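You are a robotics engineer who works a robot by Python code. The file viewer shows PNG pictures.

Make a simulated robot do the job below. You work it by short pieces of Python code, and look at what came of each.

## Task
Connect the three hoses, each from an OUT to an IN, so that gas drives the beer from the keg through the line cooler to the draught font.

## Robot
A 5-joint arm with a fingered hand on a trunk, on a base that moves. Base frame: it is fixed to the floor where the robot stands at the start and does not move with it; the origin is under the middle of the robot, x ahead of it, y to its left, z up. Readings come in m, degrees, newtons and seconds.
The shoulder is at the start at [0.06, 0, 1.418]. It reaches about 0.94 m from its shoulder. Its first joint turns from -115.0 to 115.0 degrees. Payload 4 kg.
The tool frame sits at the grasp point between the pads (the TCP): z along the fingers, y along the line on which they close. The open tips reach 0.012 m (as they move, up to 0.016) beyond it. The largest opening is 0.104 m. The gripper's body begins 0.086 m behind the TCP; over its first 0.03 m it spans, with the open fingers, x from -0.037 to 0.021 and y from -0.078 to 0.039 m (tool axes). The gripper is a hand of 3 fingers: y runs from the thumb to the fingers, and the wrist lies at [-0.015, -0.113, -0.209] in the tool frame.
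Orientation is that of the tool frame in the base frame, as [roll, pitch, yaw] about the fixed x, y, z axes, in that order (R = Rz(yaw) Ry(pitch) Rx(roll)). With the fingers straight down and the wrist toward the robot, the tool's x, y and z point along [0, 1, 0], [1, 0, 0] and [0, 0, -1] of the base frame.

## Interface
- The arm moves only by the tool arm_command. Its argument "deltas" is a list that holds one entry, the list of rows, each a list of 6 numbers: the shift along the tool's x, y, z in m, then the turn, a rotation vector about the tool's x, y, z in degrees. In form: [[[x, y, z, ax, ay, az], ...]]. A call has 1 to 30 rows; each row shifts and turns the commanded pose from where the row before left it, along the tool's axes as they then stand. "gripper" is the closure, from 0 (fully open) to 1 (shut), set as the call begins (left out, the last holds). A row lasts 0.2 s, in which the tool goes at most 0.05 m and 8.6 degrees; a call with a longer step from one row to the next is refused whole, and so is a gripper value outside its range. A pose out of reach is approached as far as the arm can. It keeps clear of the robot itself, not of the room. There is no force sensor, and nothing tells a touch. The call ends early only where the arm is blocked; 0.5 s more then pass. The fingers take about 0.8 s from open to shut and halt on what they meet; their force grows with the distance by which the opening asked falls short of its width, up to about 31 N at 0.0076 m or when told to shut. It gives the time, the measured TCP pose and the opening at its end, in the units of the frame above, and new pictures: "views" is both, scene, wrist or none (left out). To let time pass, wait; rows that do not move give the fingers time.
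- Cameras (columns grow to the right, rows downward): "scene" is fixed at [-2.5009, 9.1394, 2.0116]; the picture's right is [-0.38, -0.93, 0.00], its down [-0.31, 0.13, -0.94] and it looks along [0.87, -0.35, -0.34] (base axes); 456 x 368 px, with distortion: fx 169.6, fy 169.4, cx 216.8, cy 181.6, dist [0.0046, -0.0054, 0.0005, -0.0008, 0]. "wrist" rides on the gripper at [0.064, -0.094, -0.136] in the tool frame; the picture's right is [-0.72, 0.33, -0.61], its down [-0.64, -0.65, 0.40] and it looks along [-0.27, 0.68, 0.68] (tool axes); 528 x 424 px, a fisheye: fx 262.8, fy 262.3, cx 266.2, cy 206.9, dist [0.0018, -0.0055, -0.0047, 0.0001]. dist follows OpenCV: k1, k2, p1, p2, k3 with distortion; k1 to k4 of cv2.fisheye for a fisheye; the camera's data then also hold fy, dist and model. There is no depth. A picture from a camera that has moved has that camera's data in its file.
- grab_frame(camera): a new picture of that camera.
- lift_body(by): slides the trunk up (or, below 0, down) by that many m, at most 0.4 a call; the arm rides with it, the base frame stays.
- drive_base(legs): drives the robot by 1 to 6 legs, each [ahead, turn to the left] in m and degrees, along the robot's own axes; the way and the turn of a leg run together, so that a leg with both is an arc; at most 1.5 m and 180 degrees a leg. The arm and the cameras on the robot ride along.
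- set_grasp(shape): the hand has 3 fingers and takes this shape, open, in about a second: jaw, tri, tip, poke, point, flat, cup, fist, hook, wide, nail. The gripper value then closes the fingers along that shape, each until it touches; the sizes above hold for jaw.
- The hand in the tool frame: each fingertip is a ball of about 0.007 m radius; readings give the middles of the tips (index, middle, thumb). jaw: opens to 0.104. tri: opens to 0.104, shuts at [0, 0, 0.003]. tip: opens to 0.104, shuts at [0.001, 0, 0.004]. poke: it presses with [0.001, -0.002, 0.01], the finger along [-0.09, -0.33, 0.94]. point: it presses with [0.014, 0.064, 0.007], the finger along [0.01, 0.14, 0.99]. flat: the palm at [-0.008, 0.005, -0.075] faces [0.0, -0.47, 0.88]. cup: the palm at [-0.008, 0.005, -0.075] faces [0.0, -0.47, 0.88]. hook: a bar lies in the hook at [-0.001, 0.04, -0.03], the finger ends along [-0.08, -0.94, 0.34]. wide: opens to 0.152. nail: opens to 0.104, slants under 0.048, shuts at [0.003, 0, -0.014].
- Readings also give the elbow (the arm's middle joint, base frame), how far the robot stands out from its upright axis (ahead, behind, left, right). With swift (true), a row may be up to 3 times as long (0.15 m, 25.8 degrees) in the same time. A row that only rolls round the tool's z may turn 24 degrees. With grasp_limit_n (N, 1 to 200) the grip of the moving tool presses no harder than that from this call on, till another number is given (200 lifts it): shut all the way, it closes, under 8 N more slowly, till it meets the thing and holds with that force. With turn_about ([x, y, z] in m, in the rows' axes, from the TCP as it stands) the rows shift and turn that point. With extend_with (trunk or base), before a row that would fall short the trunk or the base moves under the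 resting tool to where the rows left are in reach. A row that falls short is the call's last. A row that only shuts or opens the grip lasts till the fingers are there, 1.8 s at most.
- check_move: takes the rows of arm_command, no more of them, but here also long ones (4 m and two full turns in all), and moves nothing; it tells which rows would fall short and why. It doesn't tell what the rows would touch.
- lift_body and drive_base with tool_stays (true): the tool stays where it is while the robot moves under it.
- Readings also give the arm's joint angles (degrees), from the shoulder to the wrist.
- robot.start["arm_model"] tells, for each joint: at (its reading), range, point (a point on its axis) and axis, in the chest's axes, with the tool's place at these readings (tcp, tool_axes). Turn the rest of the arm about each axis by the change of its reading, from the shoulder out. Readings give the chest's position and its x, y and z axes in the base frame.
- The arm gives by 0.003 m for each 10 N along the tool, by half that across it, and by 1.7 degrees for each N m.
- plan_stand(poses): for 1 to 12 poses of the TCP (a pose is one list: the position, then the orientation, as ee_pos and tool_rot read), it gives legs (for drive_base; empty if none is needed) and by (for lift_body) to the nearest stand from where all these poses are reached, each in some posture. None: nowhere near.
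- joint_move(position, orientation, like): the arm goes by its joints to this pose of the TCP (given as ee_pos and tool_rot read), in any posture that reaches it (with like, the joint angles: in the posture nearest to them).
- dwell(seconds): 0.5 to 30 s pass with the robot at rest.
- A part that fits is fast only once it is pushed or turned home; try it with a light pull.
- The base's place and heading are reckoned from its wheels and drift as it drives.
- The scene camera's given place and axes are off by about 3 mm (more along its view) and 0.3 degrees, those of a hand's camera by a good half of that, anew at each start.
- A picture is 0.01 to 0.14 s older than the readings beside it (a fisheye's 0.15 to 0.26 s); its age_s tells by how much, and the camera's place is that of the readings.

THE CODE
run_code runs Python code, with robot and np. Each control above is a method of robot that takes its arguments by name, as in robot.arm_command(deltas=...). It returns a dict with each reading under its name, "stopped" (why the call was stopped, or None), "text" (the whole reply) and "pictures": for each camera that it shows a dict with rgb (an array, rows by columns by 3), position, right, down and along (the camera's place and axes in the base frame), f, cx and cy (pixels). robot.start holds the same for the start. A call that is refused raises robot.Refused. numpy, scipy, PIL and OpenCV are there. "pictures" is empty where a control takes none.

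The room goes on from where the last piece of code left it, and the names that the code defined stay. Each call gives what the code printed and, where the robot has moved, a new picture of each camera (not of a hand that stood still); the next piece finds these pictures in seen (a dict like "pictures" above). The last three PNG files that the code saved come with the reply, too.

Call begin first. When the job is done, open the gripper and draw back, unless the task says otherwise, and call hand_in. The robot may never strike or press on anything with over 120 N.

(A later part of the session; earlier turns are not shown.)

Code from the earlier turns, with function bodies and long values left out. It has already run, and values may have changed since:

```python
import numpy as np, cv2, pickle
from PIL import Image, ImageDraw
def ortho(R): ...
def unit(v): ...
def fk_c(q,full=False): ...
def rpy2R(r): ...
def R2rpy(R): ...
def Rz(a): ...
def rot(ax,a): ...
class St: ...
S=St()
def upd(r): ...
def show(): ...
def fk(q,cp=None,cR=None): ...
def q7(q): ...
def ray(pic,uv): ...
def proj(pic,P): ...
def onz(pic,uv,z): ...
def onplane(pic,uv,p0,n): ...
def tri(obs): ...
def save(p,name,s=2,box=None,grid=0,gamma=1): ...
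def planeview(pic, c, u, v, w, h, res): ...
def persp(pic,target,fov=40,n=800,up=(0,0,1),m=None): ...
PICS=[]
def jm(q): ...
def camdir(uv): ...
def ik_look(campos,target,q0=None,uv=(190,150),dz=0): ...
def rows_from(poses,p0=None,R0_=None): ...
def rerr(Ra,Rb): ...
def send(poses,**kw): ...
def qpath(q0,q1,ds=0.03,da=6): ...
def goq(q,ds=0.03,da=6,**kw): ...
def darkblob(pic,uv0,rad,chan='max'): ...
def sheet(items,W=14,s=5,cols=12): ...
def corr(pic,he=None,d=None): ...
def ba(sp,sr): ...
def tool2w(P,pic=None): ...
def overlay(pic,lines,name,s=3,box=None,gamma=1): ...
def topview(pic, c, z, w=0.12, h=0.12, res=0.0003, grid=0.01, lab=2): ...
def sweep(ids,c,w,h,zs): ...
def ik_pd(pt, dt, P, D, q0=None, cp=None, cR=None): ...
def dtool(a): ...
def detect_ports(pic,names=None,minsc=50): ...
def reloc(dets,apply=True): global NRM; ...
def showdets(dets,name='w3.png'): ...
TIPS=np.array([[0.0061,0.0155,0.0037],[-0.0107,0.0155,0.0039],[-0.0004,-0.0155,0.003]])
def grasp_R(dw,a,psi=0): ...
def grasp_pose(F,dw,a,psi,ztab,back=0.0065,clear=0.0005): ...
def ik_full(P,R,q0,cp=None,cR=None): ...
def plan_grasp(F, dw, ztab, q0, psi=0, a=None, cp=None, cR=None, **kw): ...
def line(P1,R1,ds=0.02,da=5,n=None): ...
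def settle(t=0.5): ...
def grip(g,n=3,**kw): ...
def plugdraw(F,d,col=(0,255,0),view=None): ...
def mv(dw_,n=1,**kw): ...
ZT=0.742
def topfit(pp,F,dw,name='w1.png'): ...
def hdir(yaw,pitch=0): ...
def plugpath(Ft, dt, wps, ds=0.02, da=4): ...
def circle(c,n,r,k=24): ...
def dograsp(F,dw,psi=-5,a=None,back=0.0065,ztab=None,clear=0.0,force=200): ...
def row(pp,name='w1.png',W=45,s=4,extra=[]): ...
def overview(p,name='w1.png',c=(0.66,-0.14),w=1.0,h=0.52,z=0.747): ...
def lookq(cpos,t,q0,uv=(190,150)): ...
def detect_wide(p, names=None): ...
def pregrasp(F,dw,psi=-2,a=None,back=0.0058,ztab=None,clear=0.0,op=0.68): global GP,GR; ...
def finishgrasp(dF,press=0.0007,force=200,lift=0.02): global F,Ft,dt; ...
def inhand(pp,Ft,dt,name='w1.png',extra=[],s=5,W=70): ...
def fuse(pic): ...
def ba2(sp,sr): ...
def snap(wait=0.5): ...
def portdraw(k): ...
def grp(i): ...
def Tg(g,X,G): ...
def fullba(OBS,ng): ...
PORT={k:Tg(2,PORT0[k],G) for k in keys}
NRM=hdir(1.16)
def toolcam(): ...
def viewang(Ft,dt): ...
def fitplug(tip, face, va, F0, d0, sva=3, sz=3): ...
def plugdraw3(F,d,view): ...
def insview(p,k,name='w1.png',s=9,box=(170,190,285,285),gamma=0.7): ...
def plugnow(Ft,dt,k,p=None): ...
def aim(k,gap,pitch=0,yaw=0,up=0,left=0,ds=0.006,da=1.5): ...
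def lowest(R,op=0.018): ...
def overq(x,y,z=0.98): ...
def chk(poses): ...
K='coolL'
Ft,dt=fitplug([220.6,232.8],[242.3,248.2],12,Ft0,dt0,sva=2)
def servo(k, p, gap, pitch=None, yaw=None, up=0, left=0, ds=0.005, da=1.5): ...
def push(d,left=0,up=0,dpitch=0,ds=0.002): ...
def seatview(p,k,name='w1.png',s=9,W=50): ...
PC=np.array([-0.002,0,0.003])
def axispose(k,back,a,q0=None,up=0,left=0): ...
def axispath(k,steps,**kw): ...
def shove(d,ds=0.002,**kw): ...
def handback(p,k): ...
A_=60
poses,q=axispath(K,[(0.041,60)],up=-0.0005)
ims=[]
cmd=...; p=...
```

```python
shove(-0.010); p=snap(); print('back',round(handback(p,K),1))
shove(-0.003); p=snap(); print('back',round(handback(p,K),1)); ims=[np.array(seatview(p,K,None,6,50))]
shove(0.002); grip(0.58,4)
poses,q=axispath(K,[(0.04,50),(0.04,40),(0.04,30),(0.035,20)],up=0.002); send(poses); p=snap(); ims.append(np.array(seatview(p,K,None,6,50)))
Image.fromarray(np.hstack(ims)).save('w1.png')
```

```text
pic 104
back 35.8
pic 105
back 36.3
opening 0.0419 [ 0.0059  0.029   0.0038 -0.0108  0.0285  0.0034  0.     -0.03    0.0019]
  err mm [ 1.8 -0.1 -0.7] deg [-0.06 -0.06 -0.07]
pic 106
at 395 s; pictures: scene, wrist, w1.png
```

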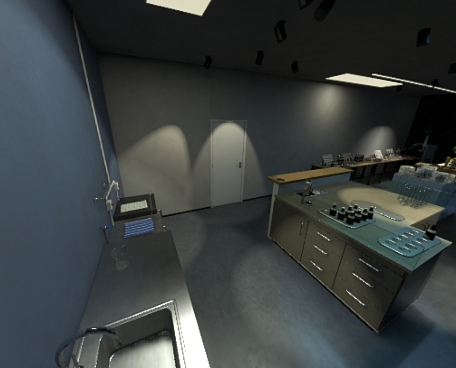

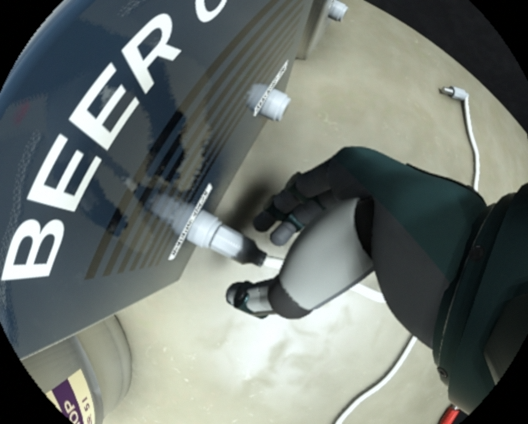

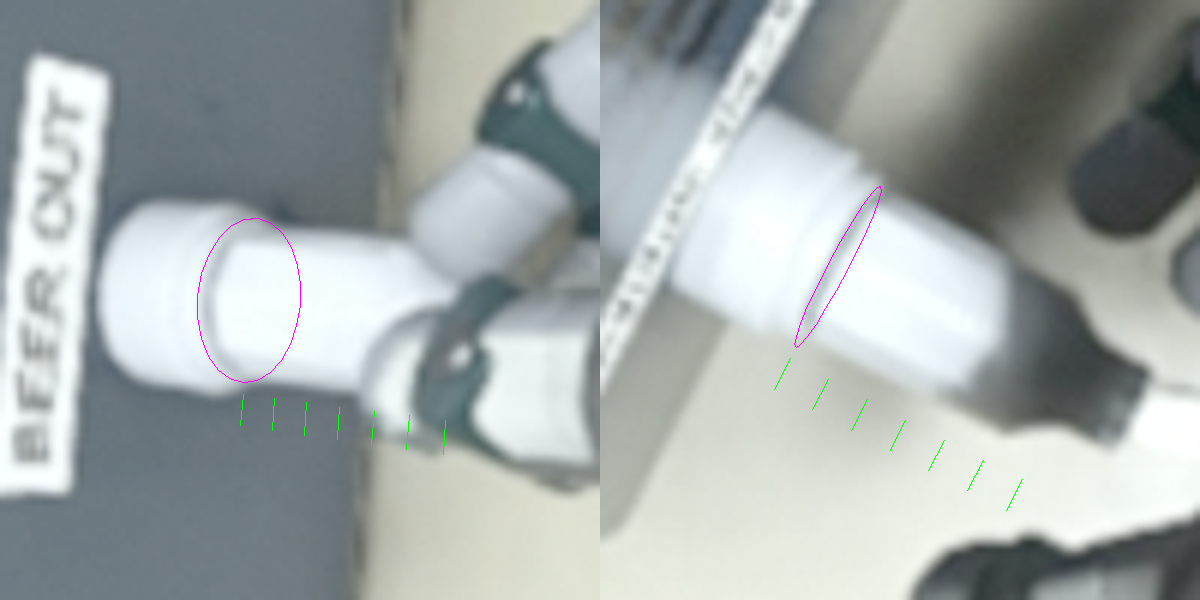

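```python
def retreat(d=0.05):
    z=S.R[:,2]; dd=dtool(10)
    poses,qs=plugpath(PC,dd,[(S.p+S.R@PC-z*0.035-NRM*0.005,S.R@dd),(S.p+S.R@PC-z*0.035+[0,0,d]-NRM*0.05,S.R@dd)],ds=0.015); send(poses)
retreat()
def overq(x,y,z=0.98,yaw=0,q0=None):
    az=np.degrees(np.arctan2(y-S.cp[1],x-S.cp[0]))
    return ik_pd(np.zeros(3),dtool(0),[x,y,z],hdir(yaw),[S.base[2]-az,30,120,30,90-(yaw-az)])[0]
goq(overq(0.56,-0.15,0.98)); p=snap(); overview(p)
goq(overq(0.58,-0.15,0.95,70)); p=snap(); overview(p,'w2.png')
```

```text
err mm [-1.6  0.3  0. ] deg [ 0.09 -0.02 -0.03]
  err mm [ 0.6  2.  -0.4] deg [ 0.01 -0.   -0.2 ]
t 400.0 p [ 0.5606 -0.148   0.9796] rpy [-143.0, 0.0, -0.2] q [-21.9  26.4 124.4  29.1  62.5] op 0.0419 base [  0.1609   0.0451 -49.7   ] chest [0.1625 0.0444 1.2198]
pic 107
  err mm [ 0.6 -0.2 -1.2] deg [-0.01 -0.03  0.1 ]
t 403.4 p [ 0.5806 -0.1502  0.9488] rpy [-142.9, 0.0, 70.1] q [-26.3  36.2 113.1  30.7  -3.3] op 0.0419 base [  0.1609   0.0451 -49.7   ] chest [0.1625 0.0444 1.2198]
pic 108
at 404 s; pictures: scene, wrist, w1.png, w2.png
```

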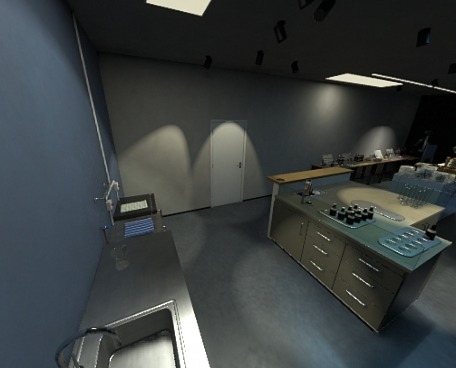

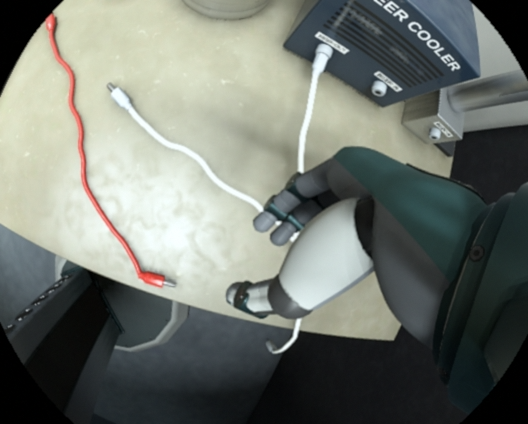

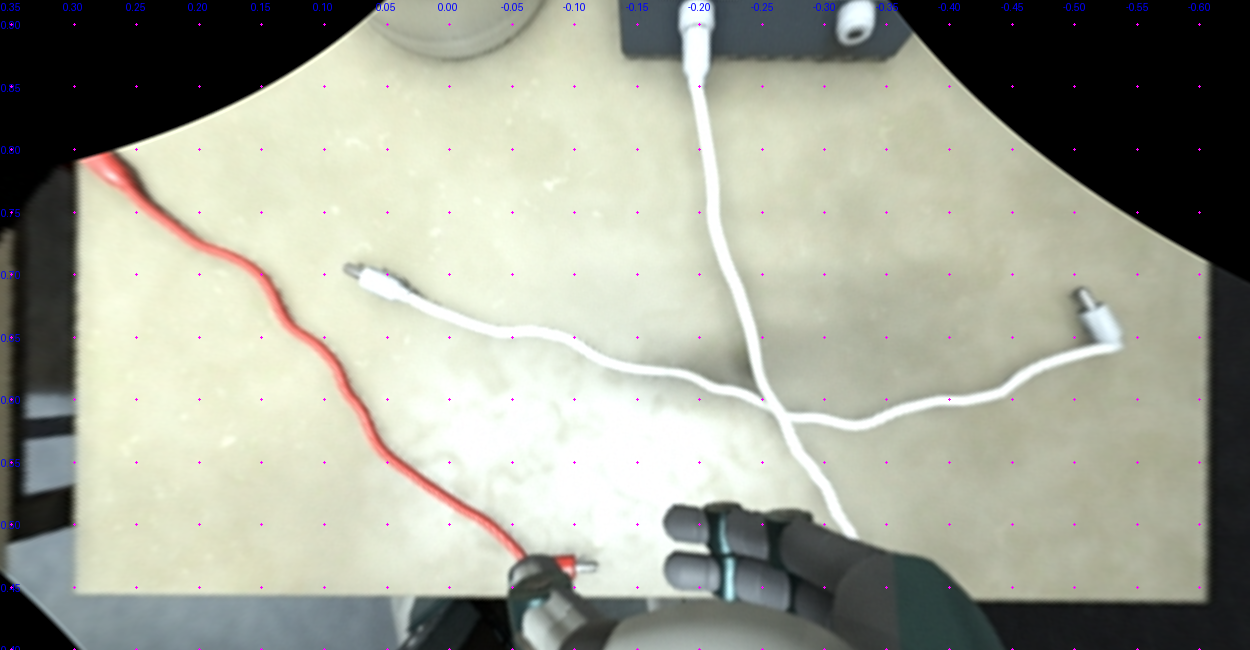

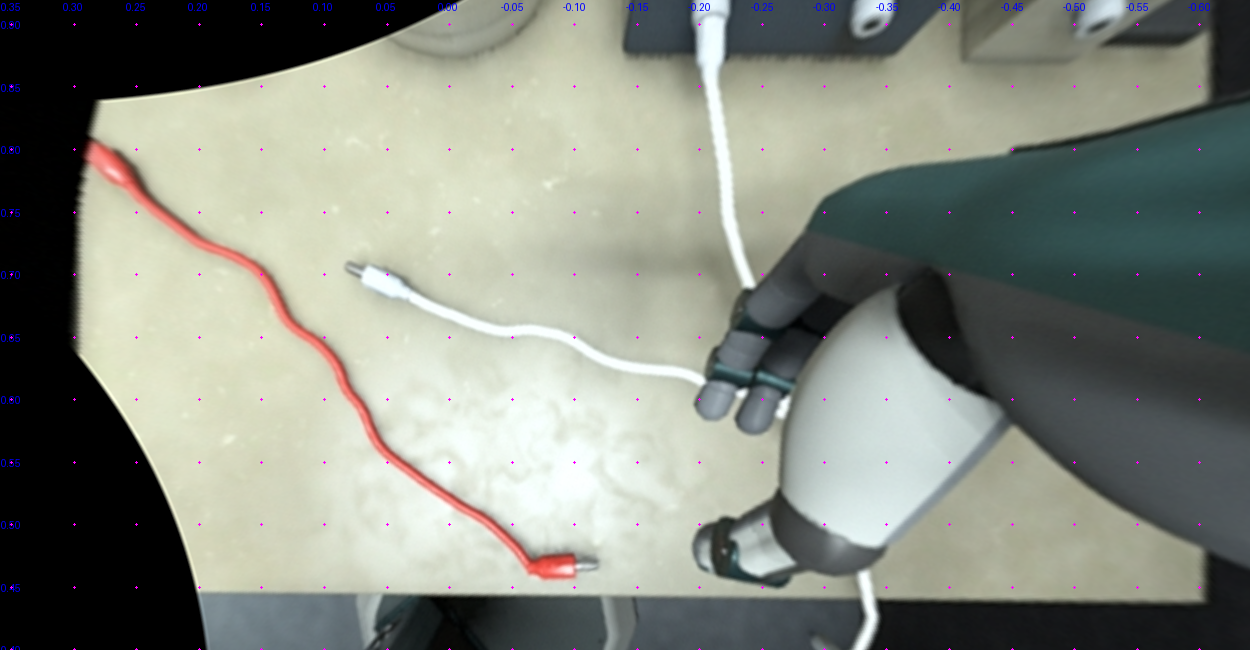

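```python
SG=1
def grasp_R(dw,a,psi=0):
    dw=unit(dw); dn=unit(np.array([0,0,-1.])-dw*(-dw[2])); dn=rot(dw,psi*SG)@dn
    ca,sa=np.cos(np.radians(a)),np.sin(np.radians(a))
    x=SG*(ca*dw-sa*dn); z=sa*dw+ca*dn
    return np.array([x,np.cross(z,x),z]).T
def grasp_pose(F,dw,a,psi,ztab,back=0.0065,clear=0.0005):
    R=grasp_R(dw,a,psi); T=TIPS@R.T
    mid=(T[0]+T[1])/4+T[2]/2
    dw=unit(dw); side=unit(np.cross([0,0,1],dw))
    p=np.array(F,float)-dw*(back+max(T[0]@dw,T[1]@dw))-side*(mid@side)
    p[2]=ztab+clear+0.007-T[:,2].min()
    return p,R
Image.fromarray(topview(p,(0.47,-0.08),0.751,0.12,0.1,0.0002,0.01)).save('w2.png')
upd(robot.lift_body(by=0.14)); show()
SG=-1; F=np.array([0.4685,-0.100,0.751]); dw=hdir(-88)
q,ap,P,R,c=plan_grasp(F,dw,ZT,[-30,90,120,-70,-20],psi=-2); print(q,ap,c)
qa,c=ik_full(P+[0,0,0.04],R,q); print(qa,c)
path=qpath(S.q,qa); print(min(x[0][2] for x in path))
if chk(path):
    send(path,gripper=0.6); p=snap(); overlay(p,plugdraw(F,dw,view=p['position']),'w1.png',4,(160,170,360,370))
```

```text
t 406.1 p [ 0.5807 -0.1505  1.0894] rpy [-143.0, -0.1, 69.8] q [-26.4  36.2 113.1  30.6  -3.2] op 0.0419 base [  0.1609   0.0451 -49.7   ] chest [0.1631 0.0446 1.3587]
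[-32.8124  99.6768 116.2364 -77.5289 -23.8427] (np.float64(15.584812242045217), -2) 7.01827146238069e-14
[-32.8112  93.6122 123.813  -79.041  -23.8437] 0.0007893938248619357
0.7941587069399464
every row is in reach
  err mm [-1.2  0.3  1. ] deg [-0.13  0.17  0.11]
pic 109
at 411 s; pictures: scene, wrist, w2.png, w1.png
```

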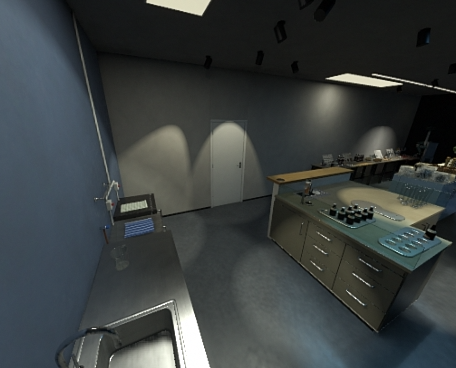

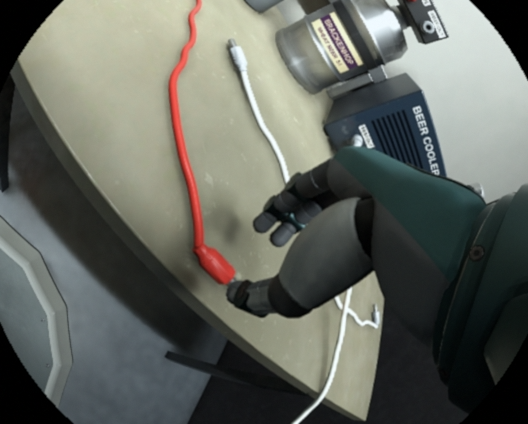

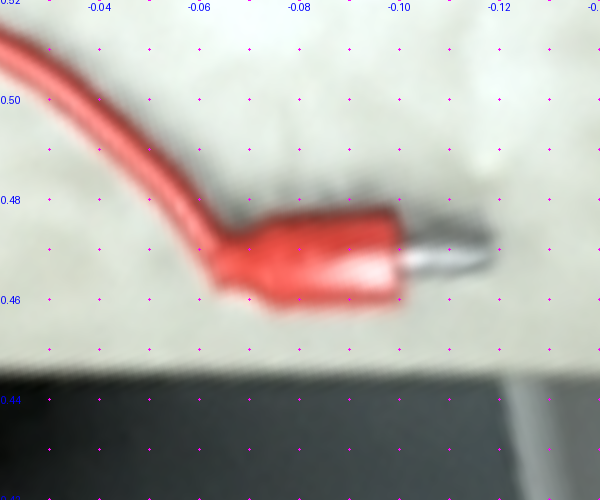

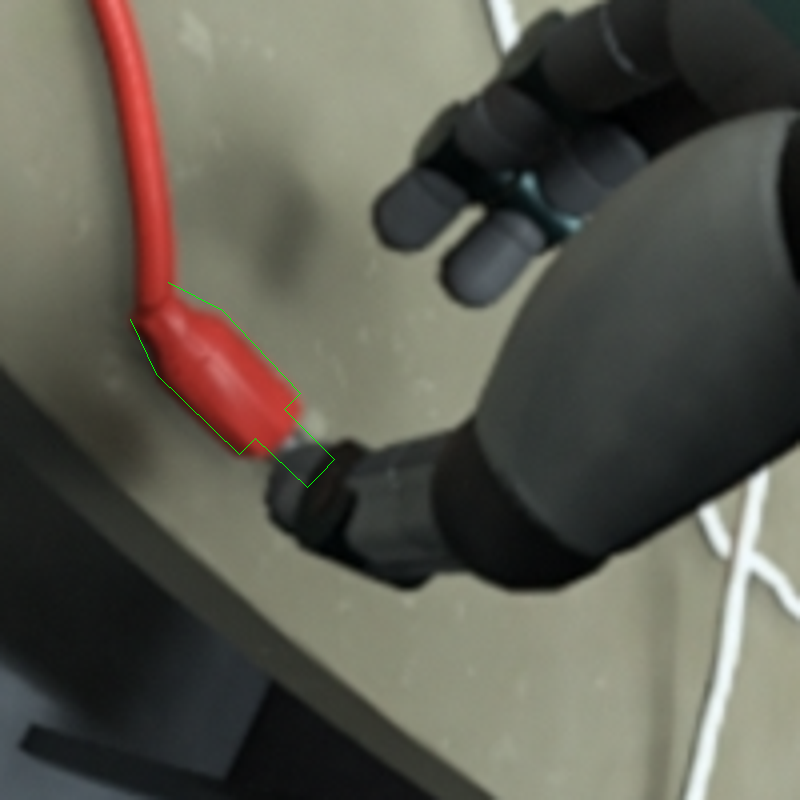

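```python
p1=pregrasp(F,dw,psi=-2,back=0.005)
p1,p2,p3=finishgrasp([0,0,0],lift=0.012)
def laydown(Fw,d,psi=-2,lift=0.05,via=[],op=0.62):
    # bring the held plug to Fw on the table, open, rise
    Fw=np.array(Fw,float)
    poses,qs=plugpath(Ft,dt,via+[(Fw+[0,0,0.012],d)],ds=0.012,da=3); send(poses)
    h=S.p[2]+lowest(S.R,0.03)-ZT-0.001; print('down by',h,'plug z',(S.p+S.R@Ft)[2]-h)
    mv([0,0,-h],2); grip(op,4); mv([0,0,lift],3)
laydown([0.535,-0.25,0.751],hdir(-110))
goq(overq(0.60,0.02,0.98,45)); p=snap(); overview(p,'w2.png')
```

```text
grasp [-32.6  99.8 116.1 -77.5 -24.1] [15.8 -2. ] [ 0.4678 -0.0837  0.7537] 0.0 tips over axis [-2.      2.3777 -0.6406]
  err mm [ 0.8  0.3 -0.8] deg [0.08 0.17 0.12]
off [0.9722 0.256  3.4235] tips z [0.7525 0.7565 0.7539]
pic 110
  err mm [ 0.4 -0.6  1.1] deg [-0.31 -0.32 -0.05]
tips z [0.7495 0.7536 0.7506]
pic 111
opening 0.0099 [ 0.0056  0.0117  0.0038 -0.0116  0.0114  0.0047  0.0002 -0.0157  0.003 ]
opening 0.0076 [ 0.0067  0.0104  0.004  -0.0117  0.0104  0.0036  0.0007 -0.0142  0.0029]
pic 112
pic 113
0.0076 [[0.0131, 0.0093, 0.0046], [-0.0096, 0.012, 0.0035], [-0.0009, -0.0155, 0.003]]
  err mm [-1.  -1.9 -0.5] deg [-0.01  0.16  0.08]
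down by 0.005718567815103382 plug z 0.7567467484301101
opening 0.0403 [ 0.0065  0.0275  0.0037 -0.0113  0.0265  0.0043 -0.0002 -0.0278  0.0026]
  err mm [0.5 0.8 3.2] deg [-0.06 -0.2  -0.  ]
t 429.4 p [0.6005 0.0208 0.9832] rpy [-143.2, -0.1, 45.0] q [-47.6  49.7 114.9  15.2  43. ] op 0.0397 base [  0.1609   0.0451 -49.7   ] chest [0.163  0.0447 1.3587]
pic 114
at 430 s; pictures: scene, wrist, w1.png, w2.png
```

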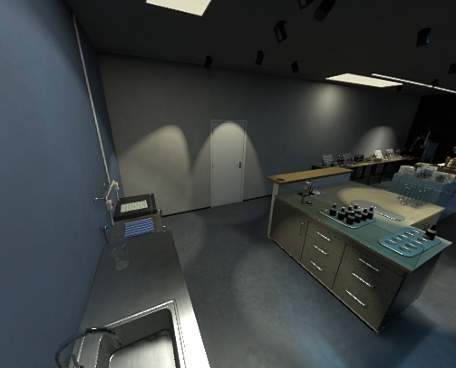

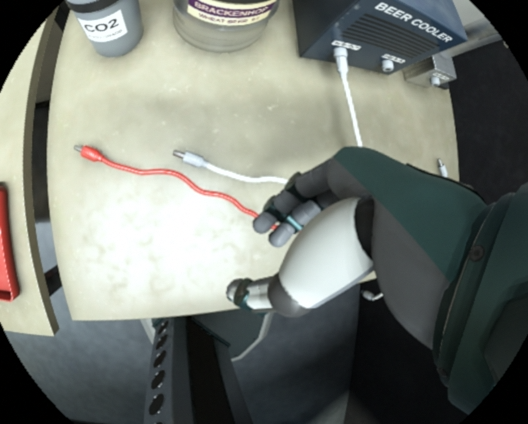

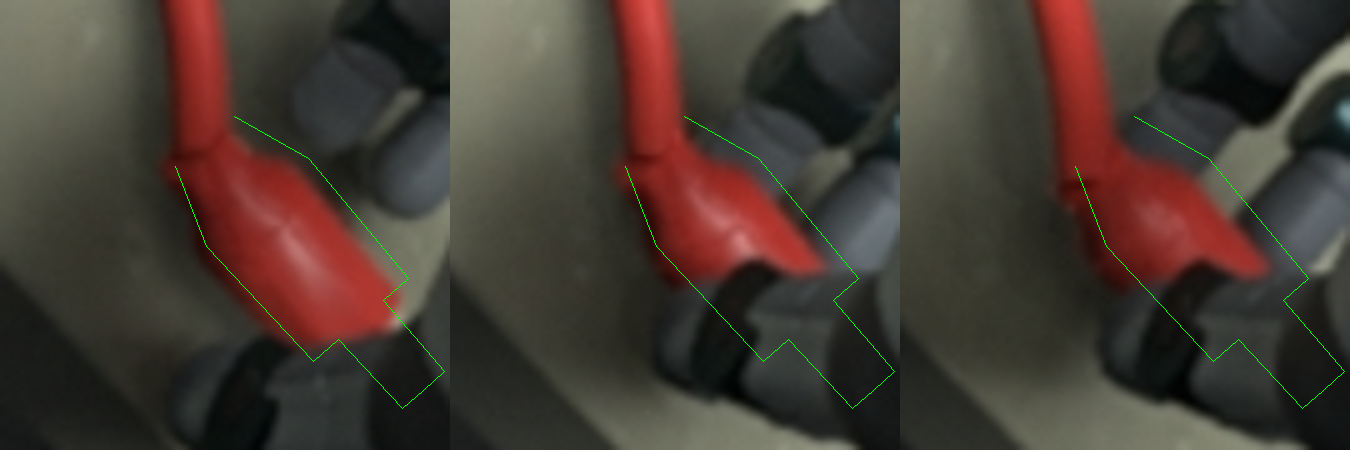

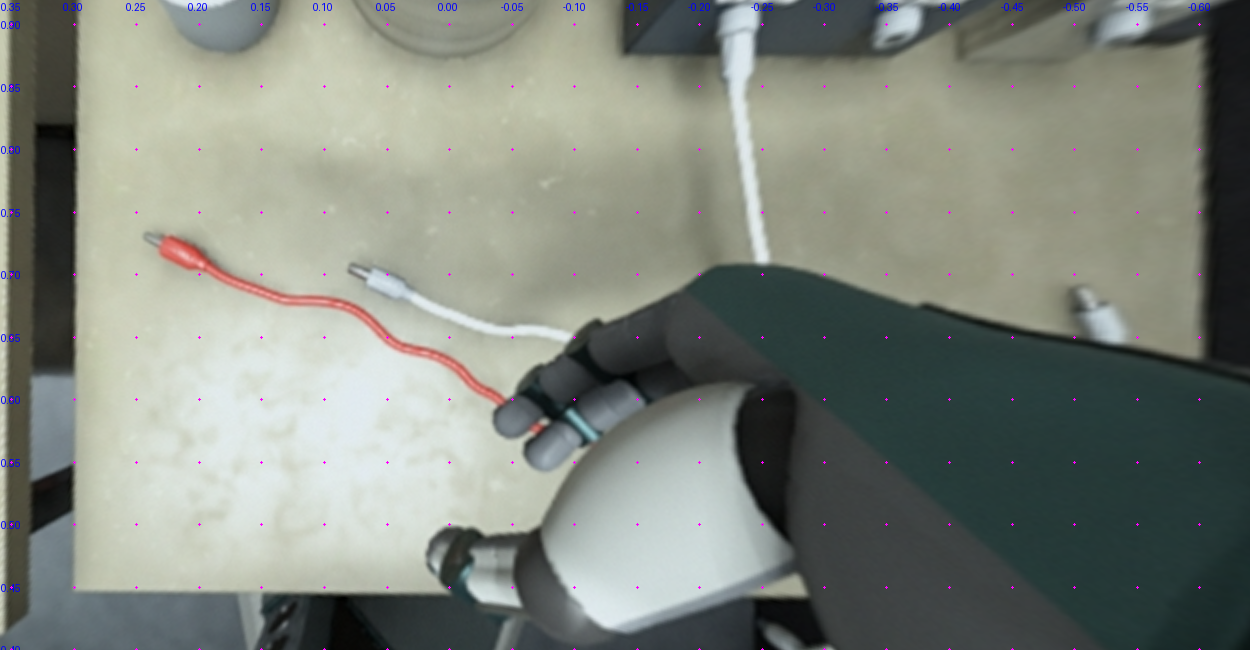

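```python
SG=1
upd(robot.lift_body(by=-0.12)); show()
def slidepose(C,yaw,q0,clear=0.001):
    d=hdir(yaw); q,ap,P,R,c=plan_grasp(np.array([C[0],C[1],0.751])+d*0.0135,d,ZT,q0,psi=-3,clear=clear); assert c<0.05,(q,c); print(q.round(1),np.round(ap,1)); return q,P,R
C0=np.array([0.724,0.228])-0.0135*hdir(63)[:2]
q,P,R=slidepose(C0,83,[-70,60,100,-30,30])
goq(ik_full(P+[0,0,0.05],R,q)[0],gripper=0.55); send(line(P+[0,0,0.004],R)); pa=snap()
send(line(P,R)); grip(0.77,3)
poses=[]; qq=q
for C,yaw in [((0.68,0.232),88),((0.64,0.245),95),((0.595,0.252),104)]:
    q2,P,R=slidepose(C,yaw,qq); poses+=qpath(qq,q2,0.01,3); qq=q2
send(poses); pb=snap(); grip(0.55,3); mv([0,0,0.02],2); pc=snap()
Image.fromarray(np.hstack([np.array(save(x,None,3,(170,180,330,340))) for x in (pa,pb,pc)])).save('w1.png')
Image.fromarray(topview(pc,(0.6,0.25),0.751,0.12,0.1,0.0002,0.01)).save('w2.png')
```

```text
t 431.9 p [0.6019 0.0204 0.8622] rpy [-143.1, -0.1, 45.0] q [-47.6  49.8 114.7  15.3  42.9] op 0.0397 base [  0.1609   0.0451 -49.7   ] chest [0.1622 0.0437 1.2396]
[-69.2  75.8  99.2 -40.7  34. ] [23.6 -3. ]
  err mm [-0.9 -1.3 -0.2] deg [-0.06  0.07 -0.18]
t 434.4 p [0.7168 0.2146 0.8068] rpy [176.8, -23.5, 84.1] q [-69.1  67.4 106.  -38.9  33.9] op 0.0459 base [  0.1609   0.0451 -49.7   ] chest [0.1622 0.0437 1.2396]
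  err mm [-1.  -0.1  0.4] deg [ 0.06  0.25 -0.1 ]
pic 115
  err mm [ 0.   0.6 -0.3] deg [ 0.02 -0.21  0.1 ]
opening 0.0197 [ 0.006   0.0146  0.0038 -0.0107  0.0178  0.0039  0.0007 -0.0148  0.0021]
[-72.3  74.7 104.1 -43.6  31.5] [21.6 -3. ]
[-75.7  73.5 108.8 -45.7  26.7] [18. -3.]
[-79.3  72.5 114.  -48.3  19.7] [13. -3.]
  err mm [ 0.5 -0.5 -0.7] deg [-0.02 -0.23  0.06]
pic 116
opening 0.0454 [ 0.0064  0.0301  0.0039 -0.0114  0.0294  0.0041  0.0002 -0.0318  0.0033]
pic 117
at 446 s; pictures: scene, wrist, w1.png, w2.png
```

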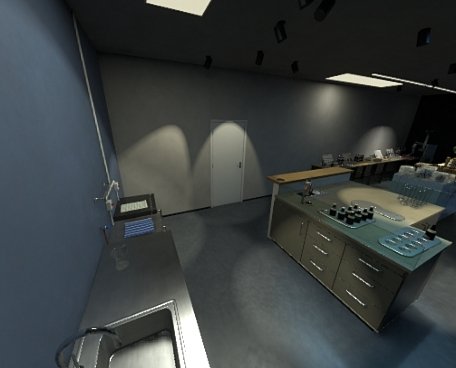

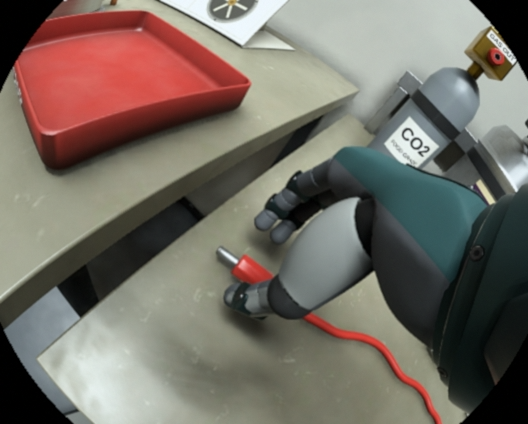

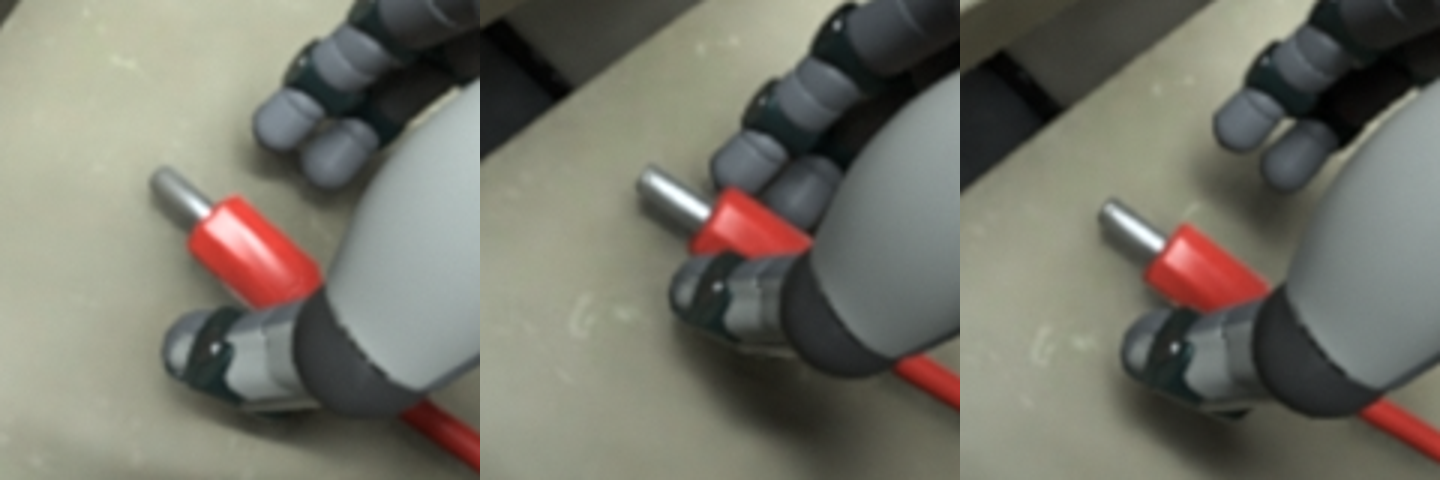

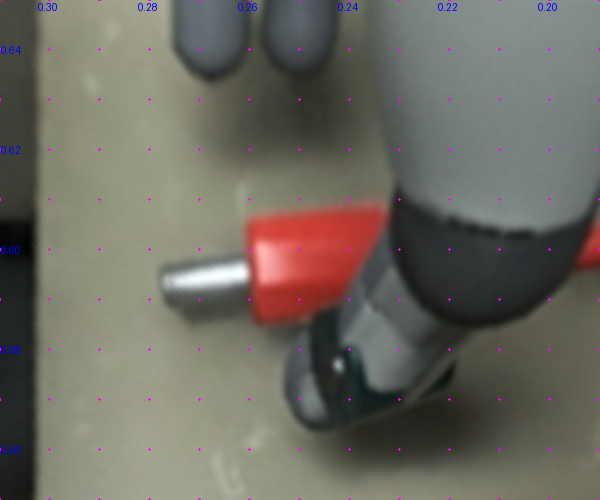

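```python
F=np.array([0.5950,0.2597,0.751]); dw=hdir(100.5)
p1=pregrasp(F,dw,psi=-3,back=0.005)
```

```text
grasp [-78.5  73.  114.2 -49.8  23.2] [15.5 -3. ] [0.597  0.248  0.7548] 0.0 tips over axis [ 2.6627 -2.     -0.0155]
  err mm [-1.3 -1.1  1.9] deg [-0.42 -0.07  0.47]
off [-1.1751 -1.2987  6.1103] tips z [0.7596 0.7558 0.7566]
pic 118
at 447 s; pictures: scene, wrist, w1.png
```

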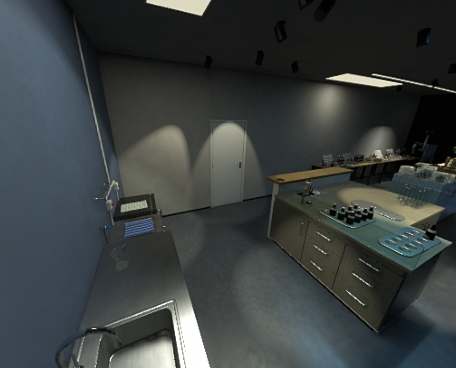

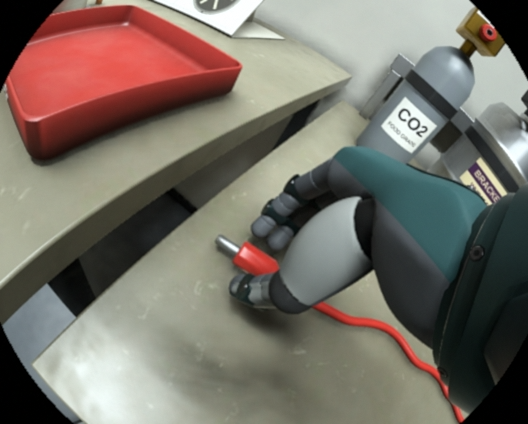

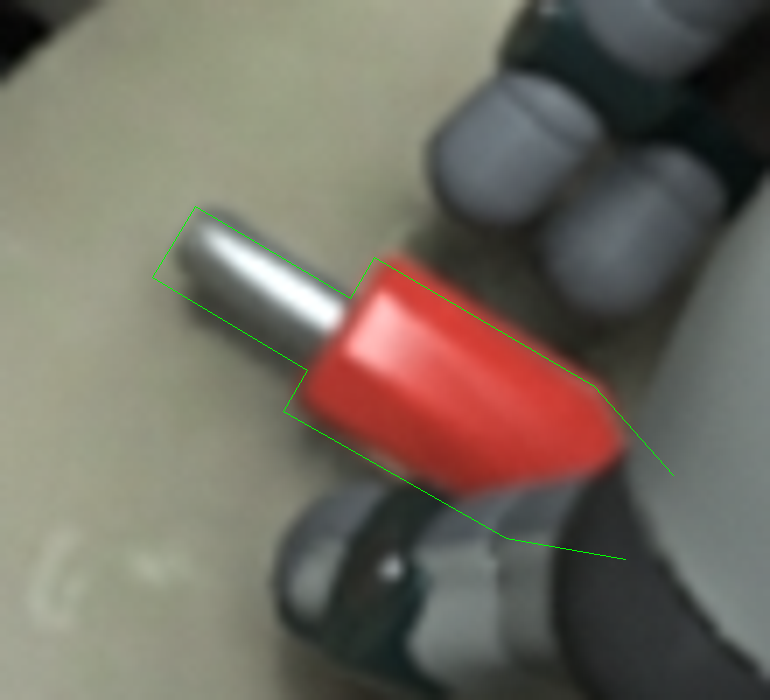

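```python
p1,p2,p3=finishgrasp([0.001,-0.0008,0],lift=0.02); print(Ft,dt); Ft0,dt0=Ft.copy(),dt.copy()
K='kegin'; X=PORT[K]; pp=[p3]
for w in [[([0.62,0.255,0.83],hdir(90,8)),([0.69,0.22,0.92],hdir(68,15))],[([0.75,0.14,0.99],hdir(40,15))]]:
    poses,qs=plugpath(Ft,dt,w,ds=0.015,da=3); send(poses); pp.append(snap()); print(S.op,S.r['fingertips'],S.q)
    if S.op<0.005: break
row(pp,W=45,s=5,name='w2.png')
```

```text
err mm [-1.9 -0.3  0. ] deg [ 0.05  0.12 -0.3 ]
tips z [0.753  0.7488 0.7499]
pic 119
opening 0.0147 [ 0.0067  0.0132  0.0042 -0.0114  0.0128  0.0038 -0.0005 -0.0159  0.0036]
opening 0.0101 [ 0.0051  0.0108  0.0029 -0.0124  0.0126  0.0037 -0.0012 -0.0139  0.0018]
pic 120
pic 121
0.0093 [[0.0078, 0.0109, 0.0029], [-0.0124, 0.0126, 0.0037], [-0.0004, -0.0129, 0.0023]]
[ 0.0104 -0.      0.0068] [ 0.9638 -0.      0.2664]
  err mm [ 2.2 -1.9  0.5] deg [-0.2  -0.04 -0.08]
pic 122
0.0094 [[0.0051, 0.0109, 0.0022], [-0.012, 0.0099, 0.0035], [-0.0004, -0.0129, 0.0023]] [-68.8  46.3 121.2 -27.4  51.2]
  err mm [-1.  -0.2  0.5] deg [ 0.02  0.32 -0.28]
pic 123
0.0094 [[0.0051, 0.0109, 0.0022], [-0.012, 0.0099, 0.0035], [-0.0004, -0.0129, 0.0023]] [-59.4  37.1 115.4  -3.4  69.7]
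at 461 s; pictures: scene, wrist, w1.png, w2.png
```

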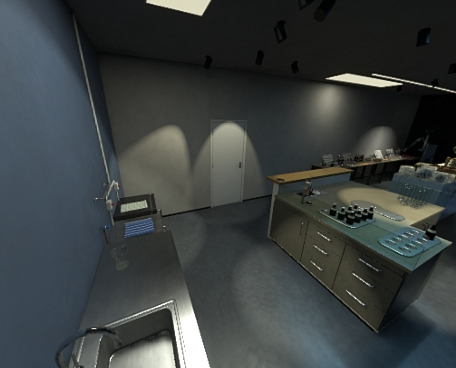

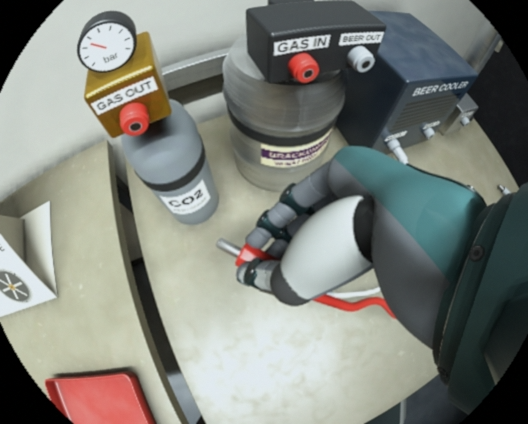

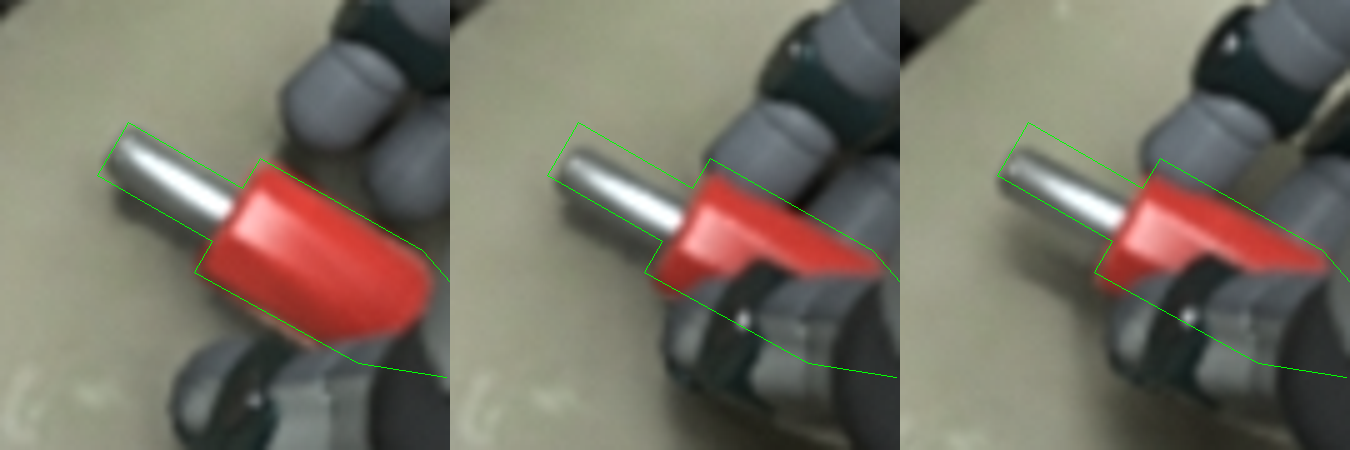

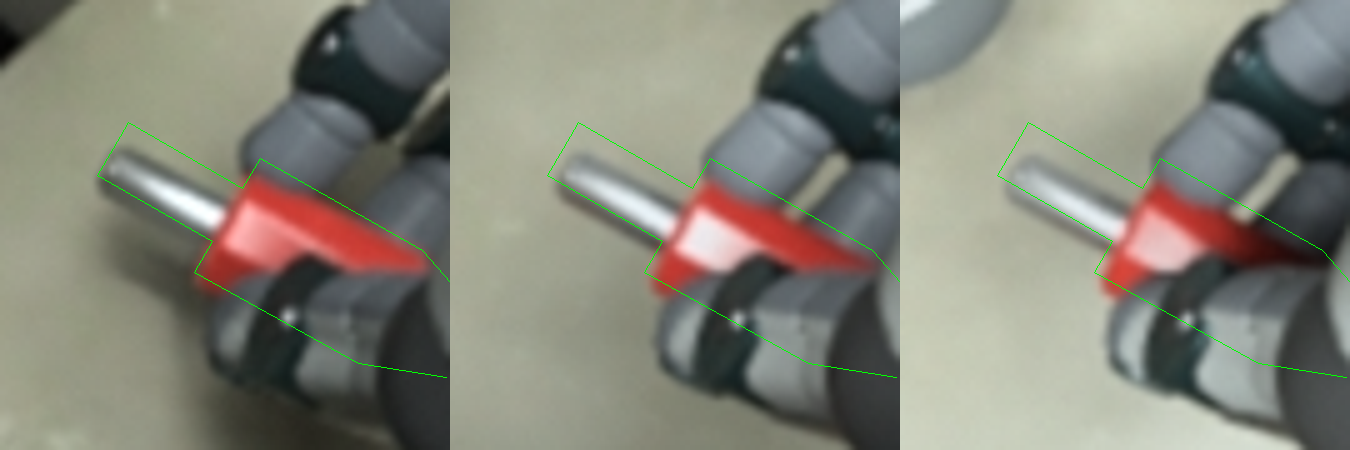

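```python
Ft,dt=fitplug([217.5,241.1],[240.7,254.1],2,Ft0,dt0,sva=3)
poses,qs=plugpath(Ft,dt,[([0.79,0.065,1.015],hdir(16,8)),(X-NRM*0.045+[0,0,-0.002],hdir(3,4)),(X-NRM*0.026+[0,0,-0.001],hdir(0,3))],ds=0.015,da=3); print(len(poses),qs[-1])
send(poses); p=snap(); plugnow(Ft,dt,K,p); print(S.op,S.r['fingertips'])
insview(p,K); save(p,'w2.png',12,(190,210,275,280),grid=10,gamma=0.6)
```

```text
F [ 8.5794 -2.4754  6.8056] rot y,z [-2.7  0.3] view angle 2.3 res [-0.   0.1  0.1 -0.2  0.1  0.1  0.1 -0.2 -0.8]
16 [-49.7942  42.0195  93.6706  26.691  101.1299]
  err mm [ 2.5 -0.1 -1.5] deg [-0.03 -0.14  0.02]
pic 124
tip rel port mm: along -5.9 left -0.2 up -0.5  yaw 0.1 pitch 3.1
0.009 [[0.0066, 0.0098, 0.0033], [-0.0143, 0.0096, 0.0022], [0.0026, -0.0126, 0.0015]]
at 466 s; pictures: scene, wrist, w1.png, w2.png
```

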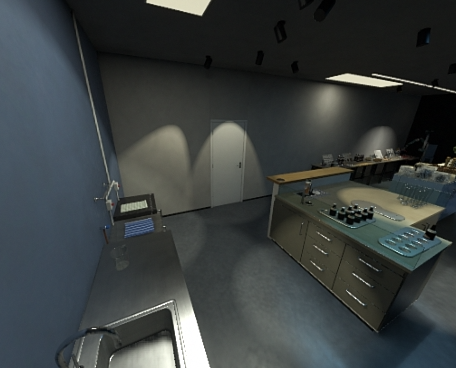

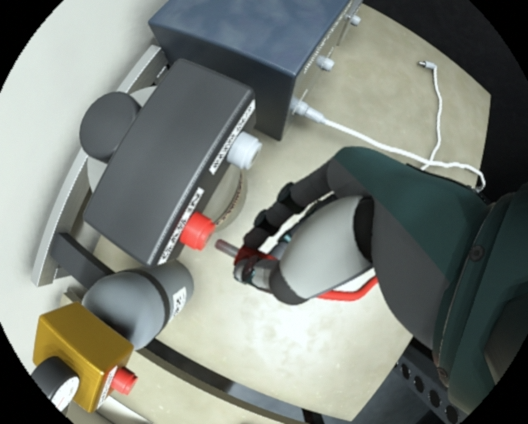

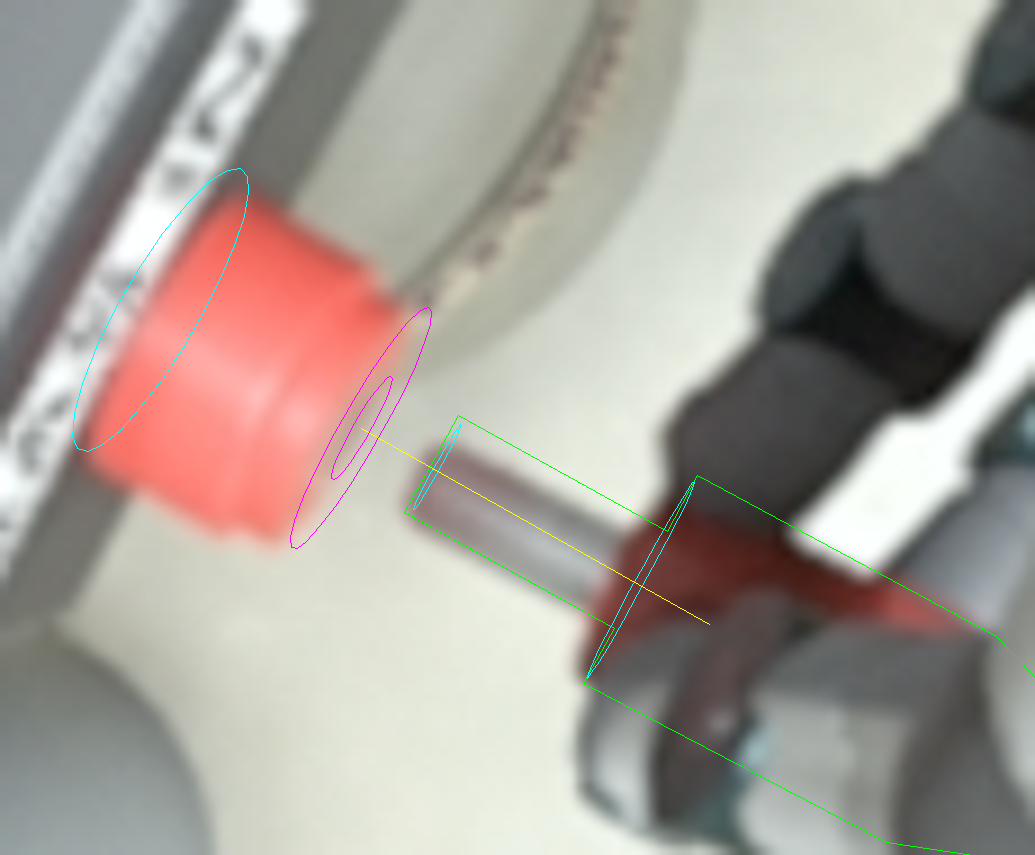

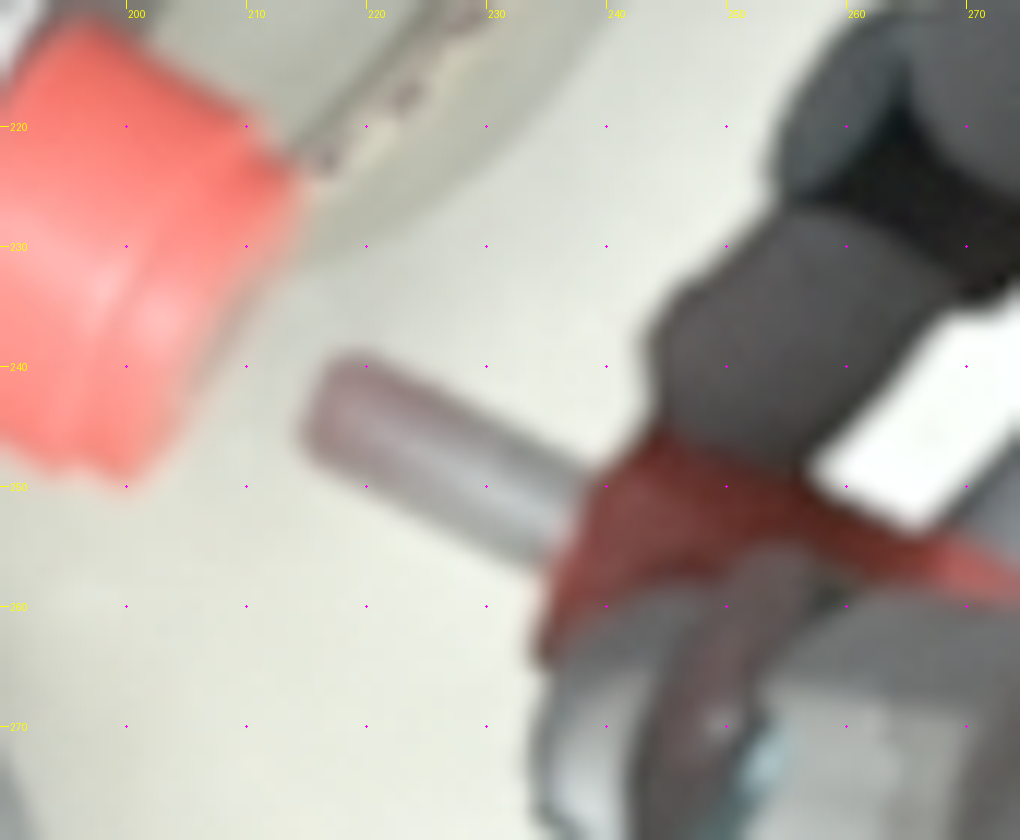

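```python
pa=snap(0); print(S.op,S.r['fingertips'])
Ft,dt=fitplug([216.8,242.7],[238.9,254.1],-11,Ft0,dt0,sva=3,sz=6); plugnow(Ft,dt,K,pa)
Image.fromarray(np.hstack([np.array(save(x,None,9,(208,225,262,280),grid=10,gamma=0.6)) for x in (PICS[123],p,pa)])).save('w2.png')
insview(pa,K)
```

```text
pic 125
0.009 [[0.0066, 0.0098, 0.0033], [-0.0143, 0.0096, 0.0022], [0.0026, -0.0126, 0.0015]]
F [ 8.7502 -1.883   8.9526] rot y,z [-14.9   5.6] view angle -10.9 res [-0.4 -0.   0.6 -0.2  0.   0.3  0.9 -1.  -0.8]
tip rel port mm: along -5.2 left 1.7 up -6.2  yaw 4.0 pitch -9.4
at 466 s; pictures: w2.png, w1.png
```

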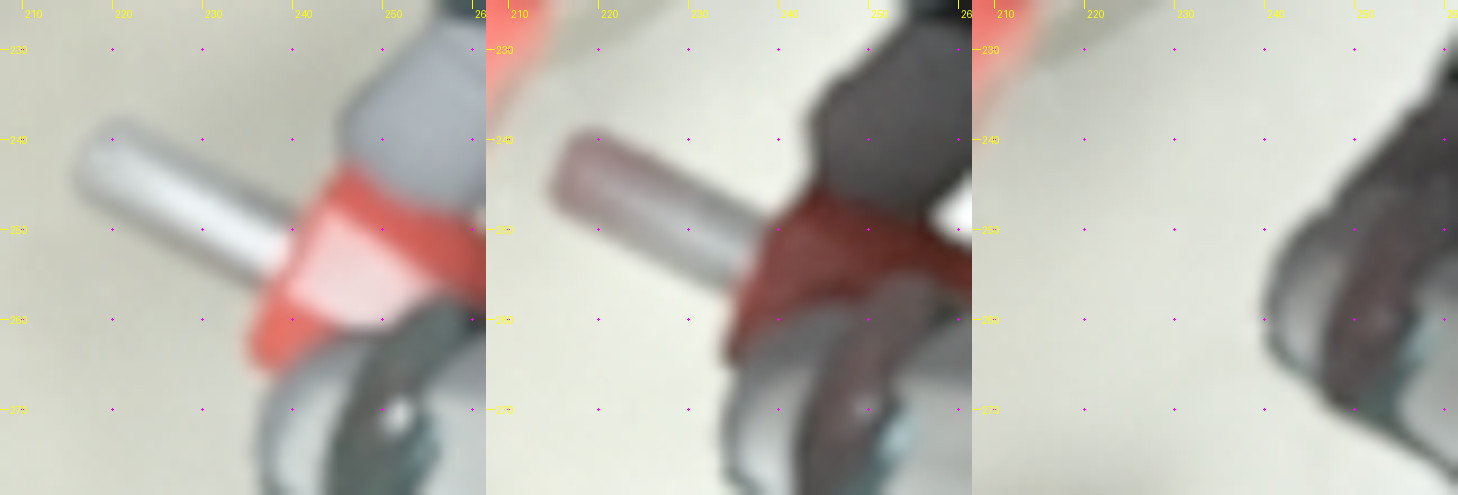

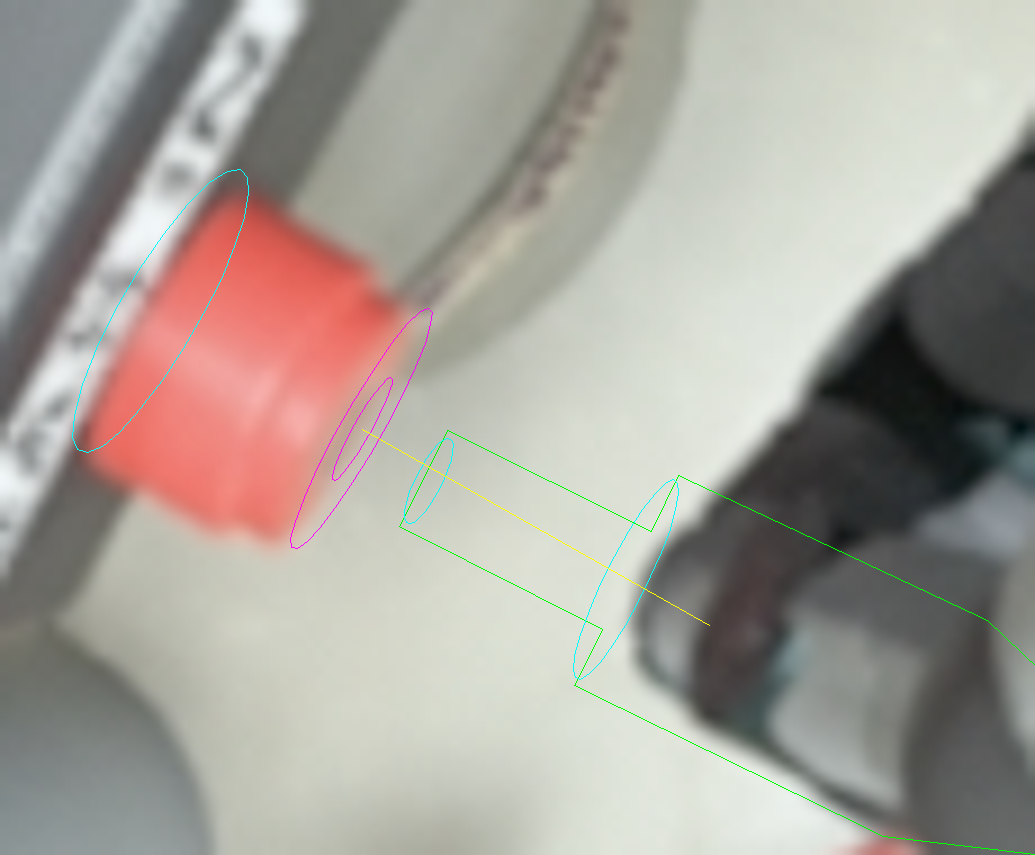

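```python
mv([-0.10,0,0.0],4,gripper=0.6)
goq(overq(0.58,0.02,0.98,45)); p=snap(); overview(p,'w1.png')
goq(overq(0.58,-0.15,0.98,80)); p2=snap(); overview(p2,'w2.png')
```

```text
err mm [1.2 0.2 0.8] deg [0.07 0.22 0.5 ]
t 470.9 p [0.5812 0.0202 0.9808] rpy [-142.8, 0.1, 45.5] q [-47.5  30.  123.1  27.1  42.3] op 0.0404 base [  0.1609   0.0451 -49.7   ] chest [0.1622 0.0438 1.2396]
pic 126
  err mm [-0.1 -0.4 -2. ] deg [ 0.04  0.25 -0.1 ]
t 473.3 p [ 0.5799 -0.1504  0.978 ] rpy [-142.7, 0.0, 79.9] q [-27.1  35.3 113.   32.  -12.4] op 0.0404 base [  0.1609   0.0451 -49.7   ] chest [0.1622 0.0441 1.2396]
pic 127
at 474 s; pictures: scene, wrist, w1.png, w2.png
```

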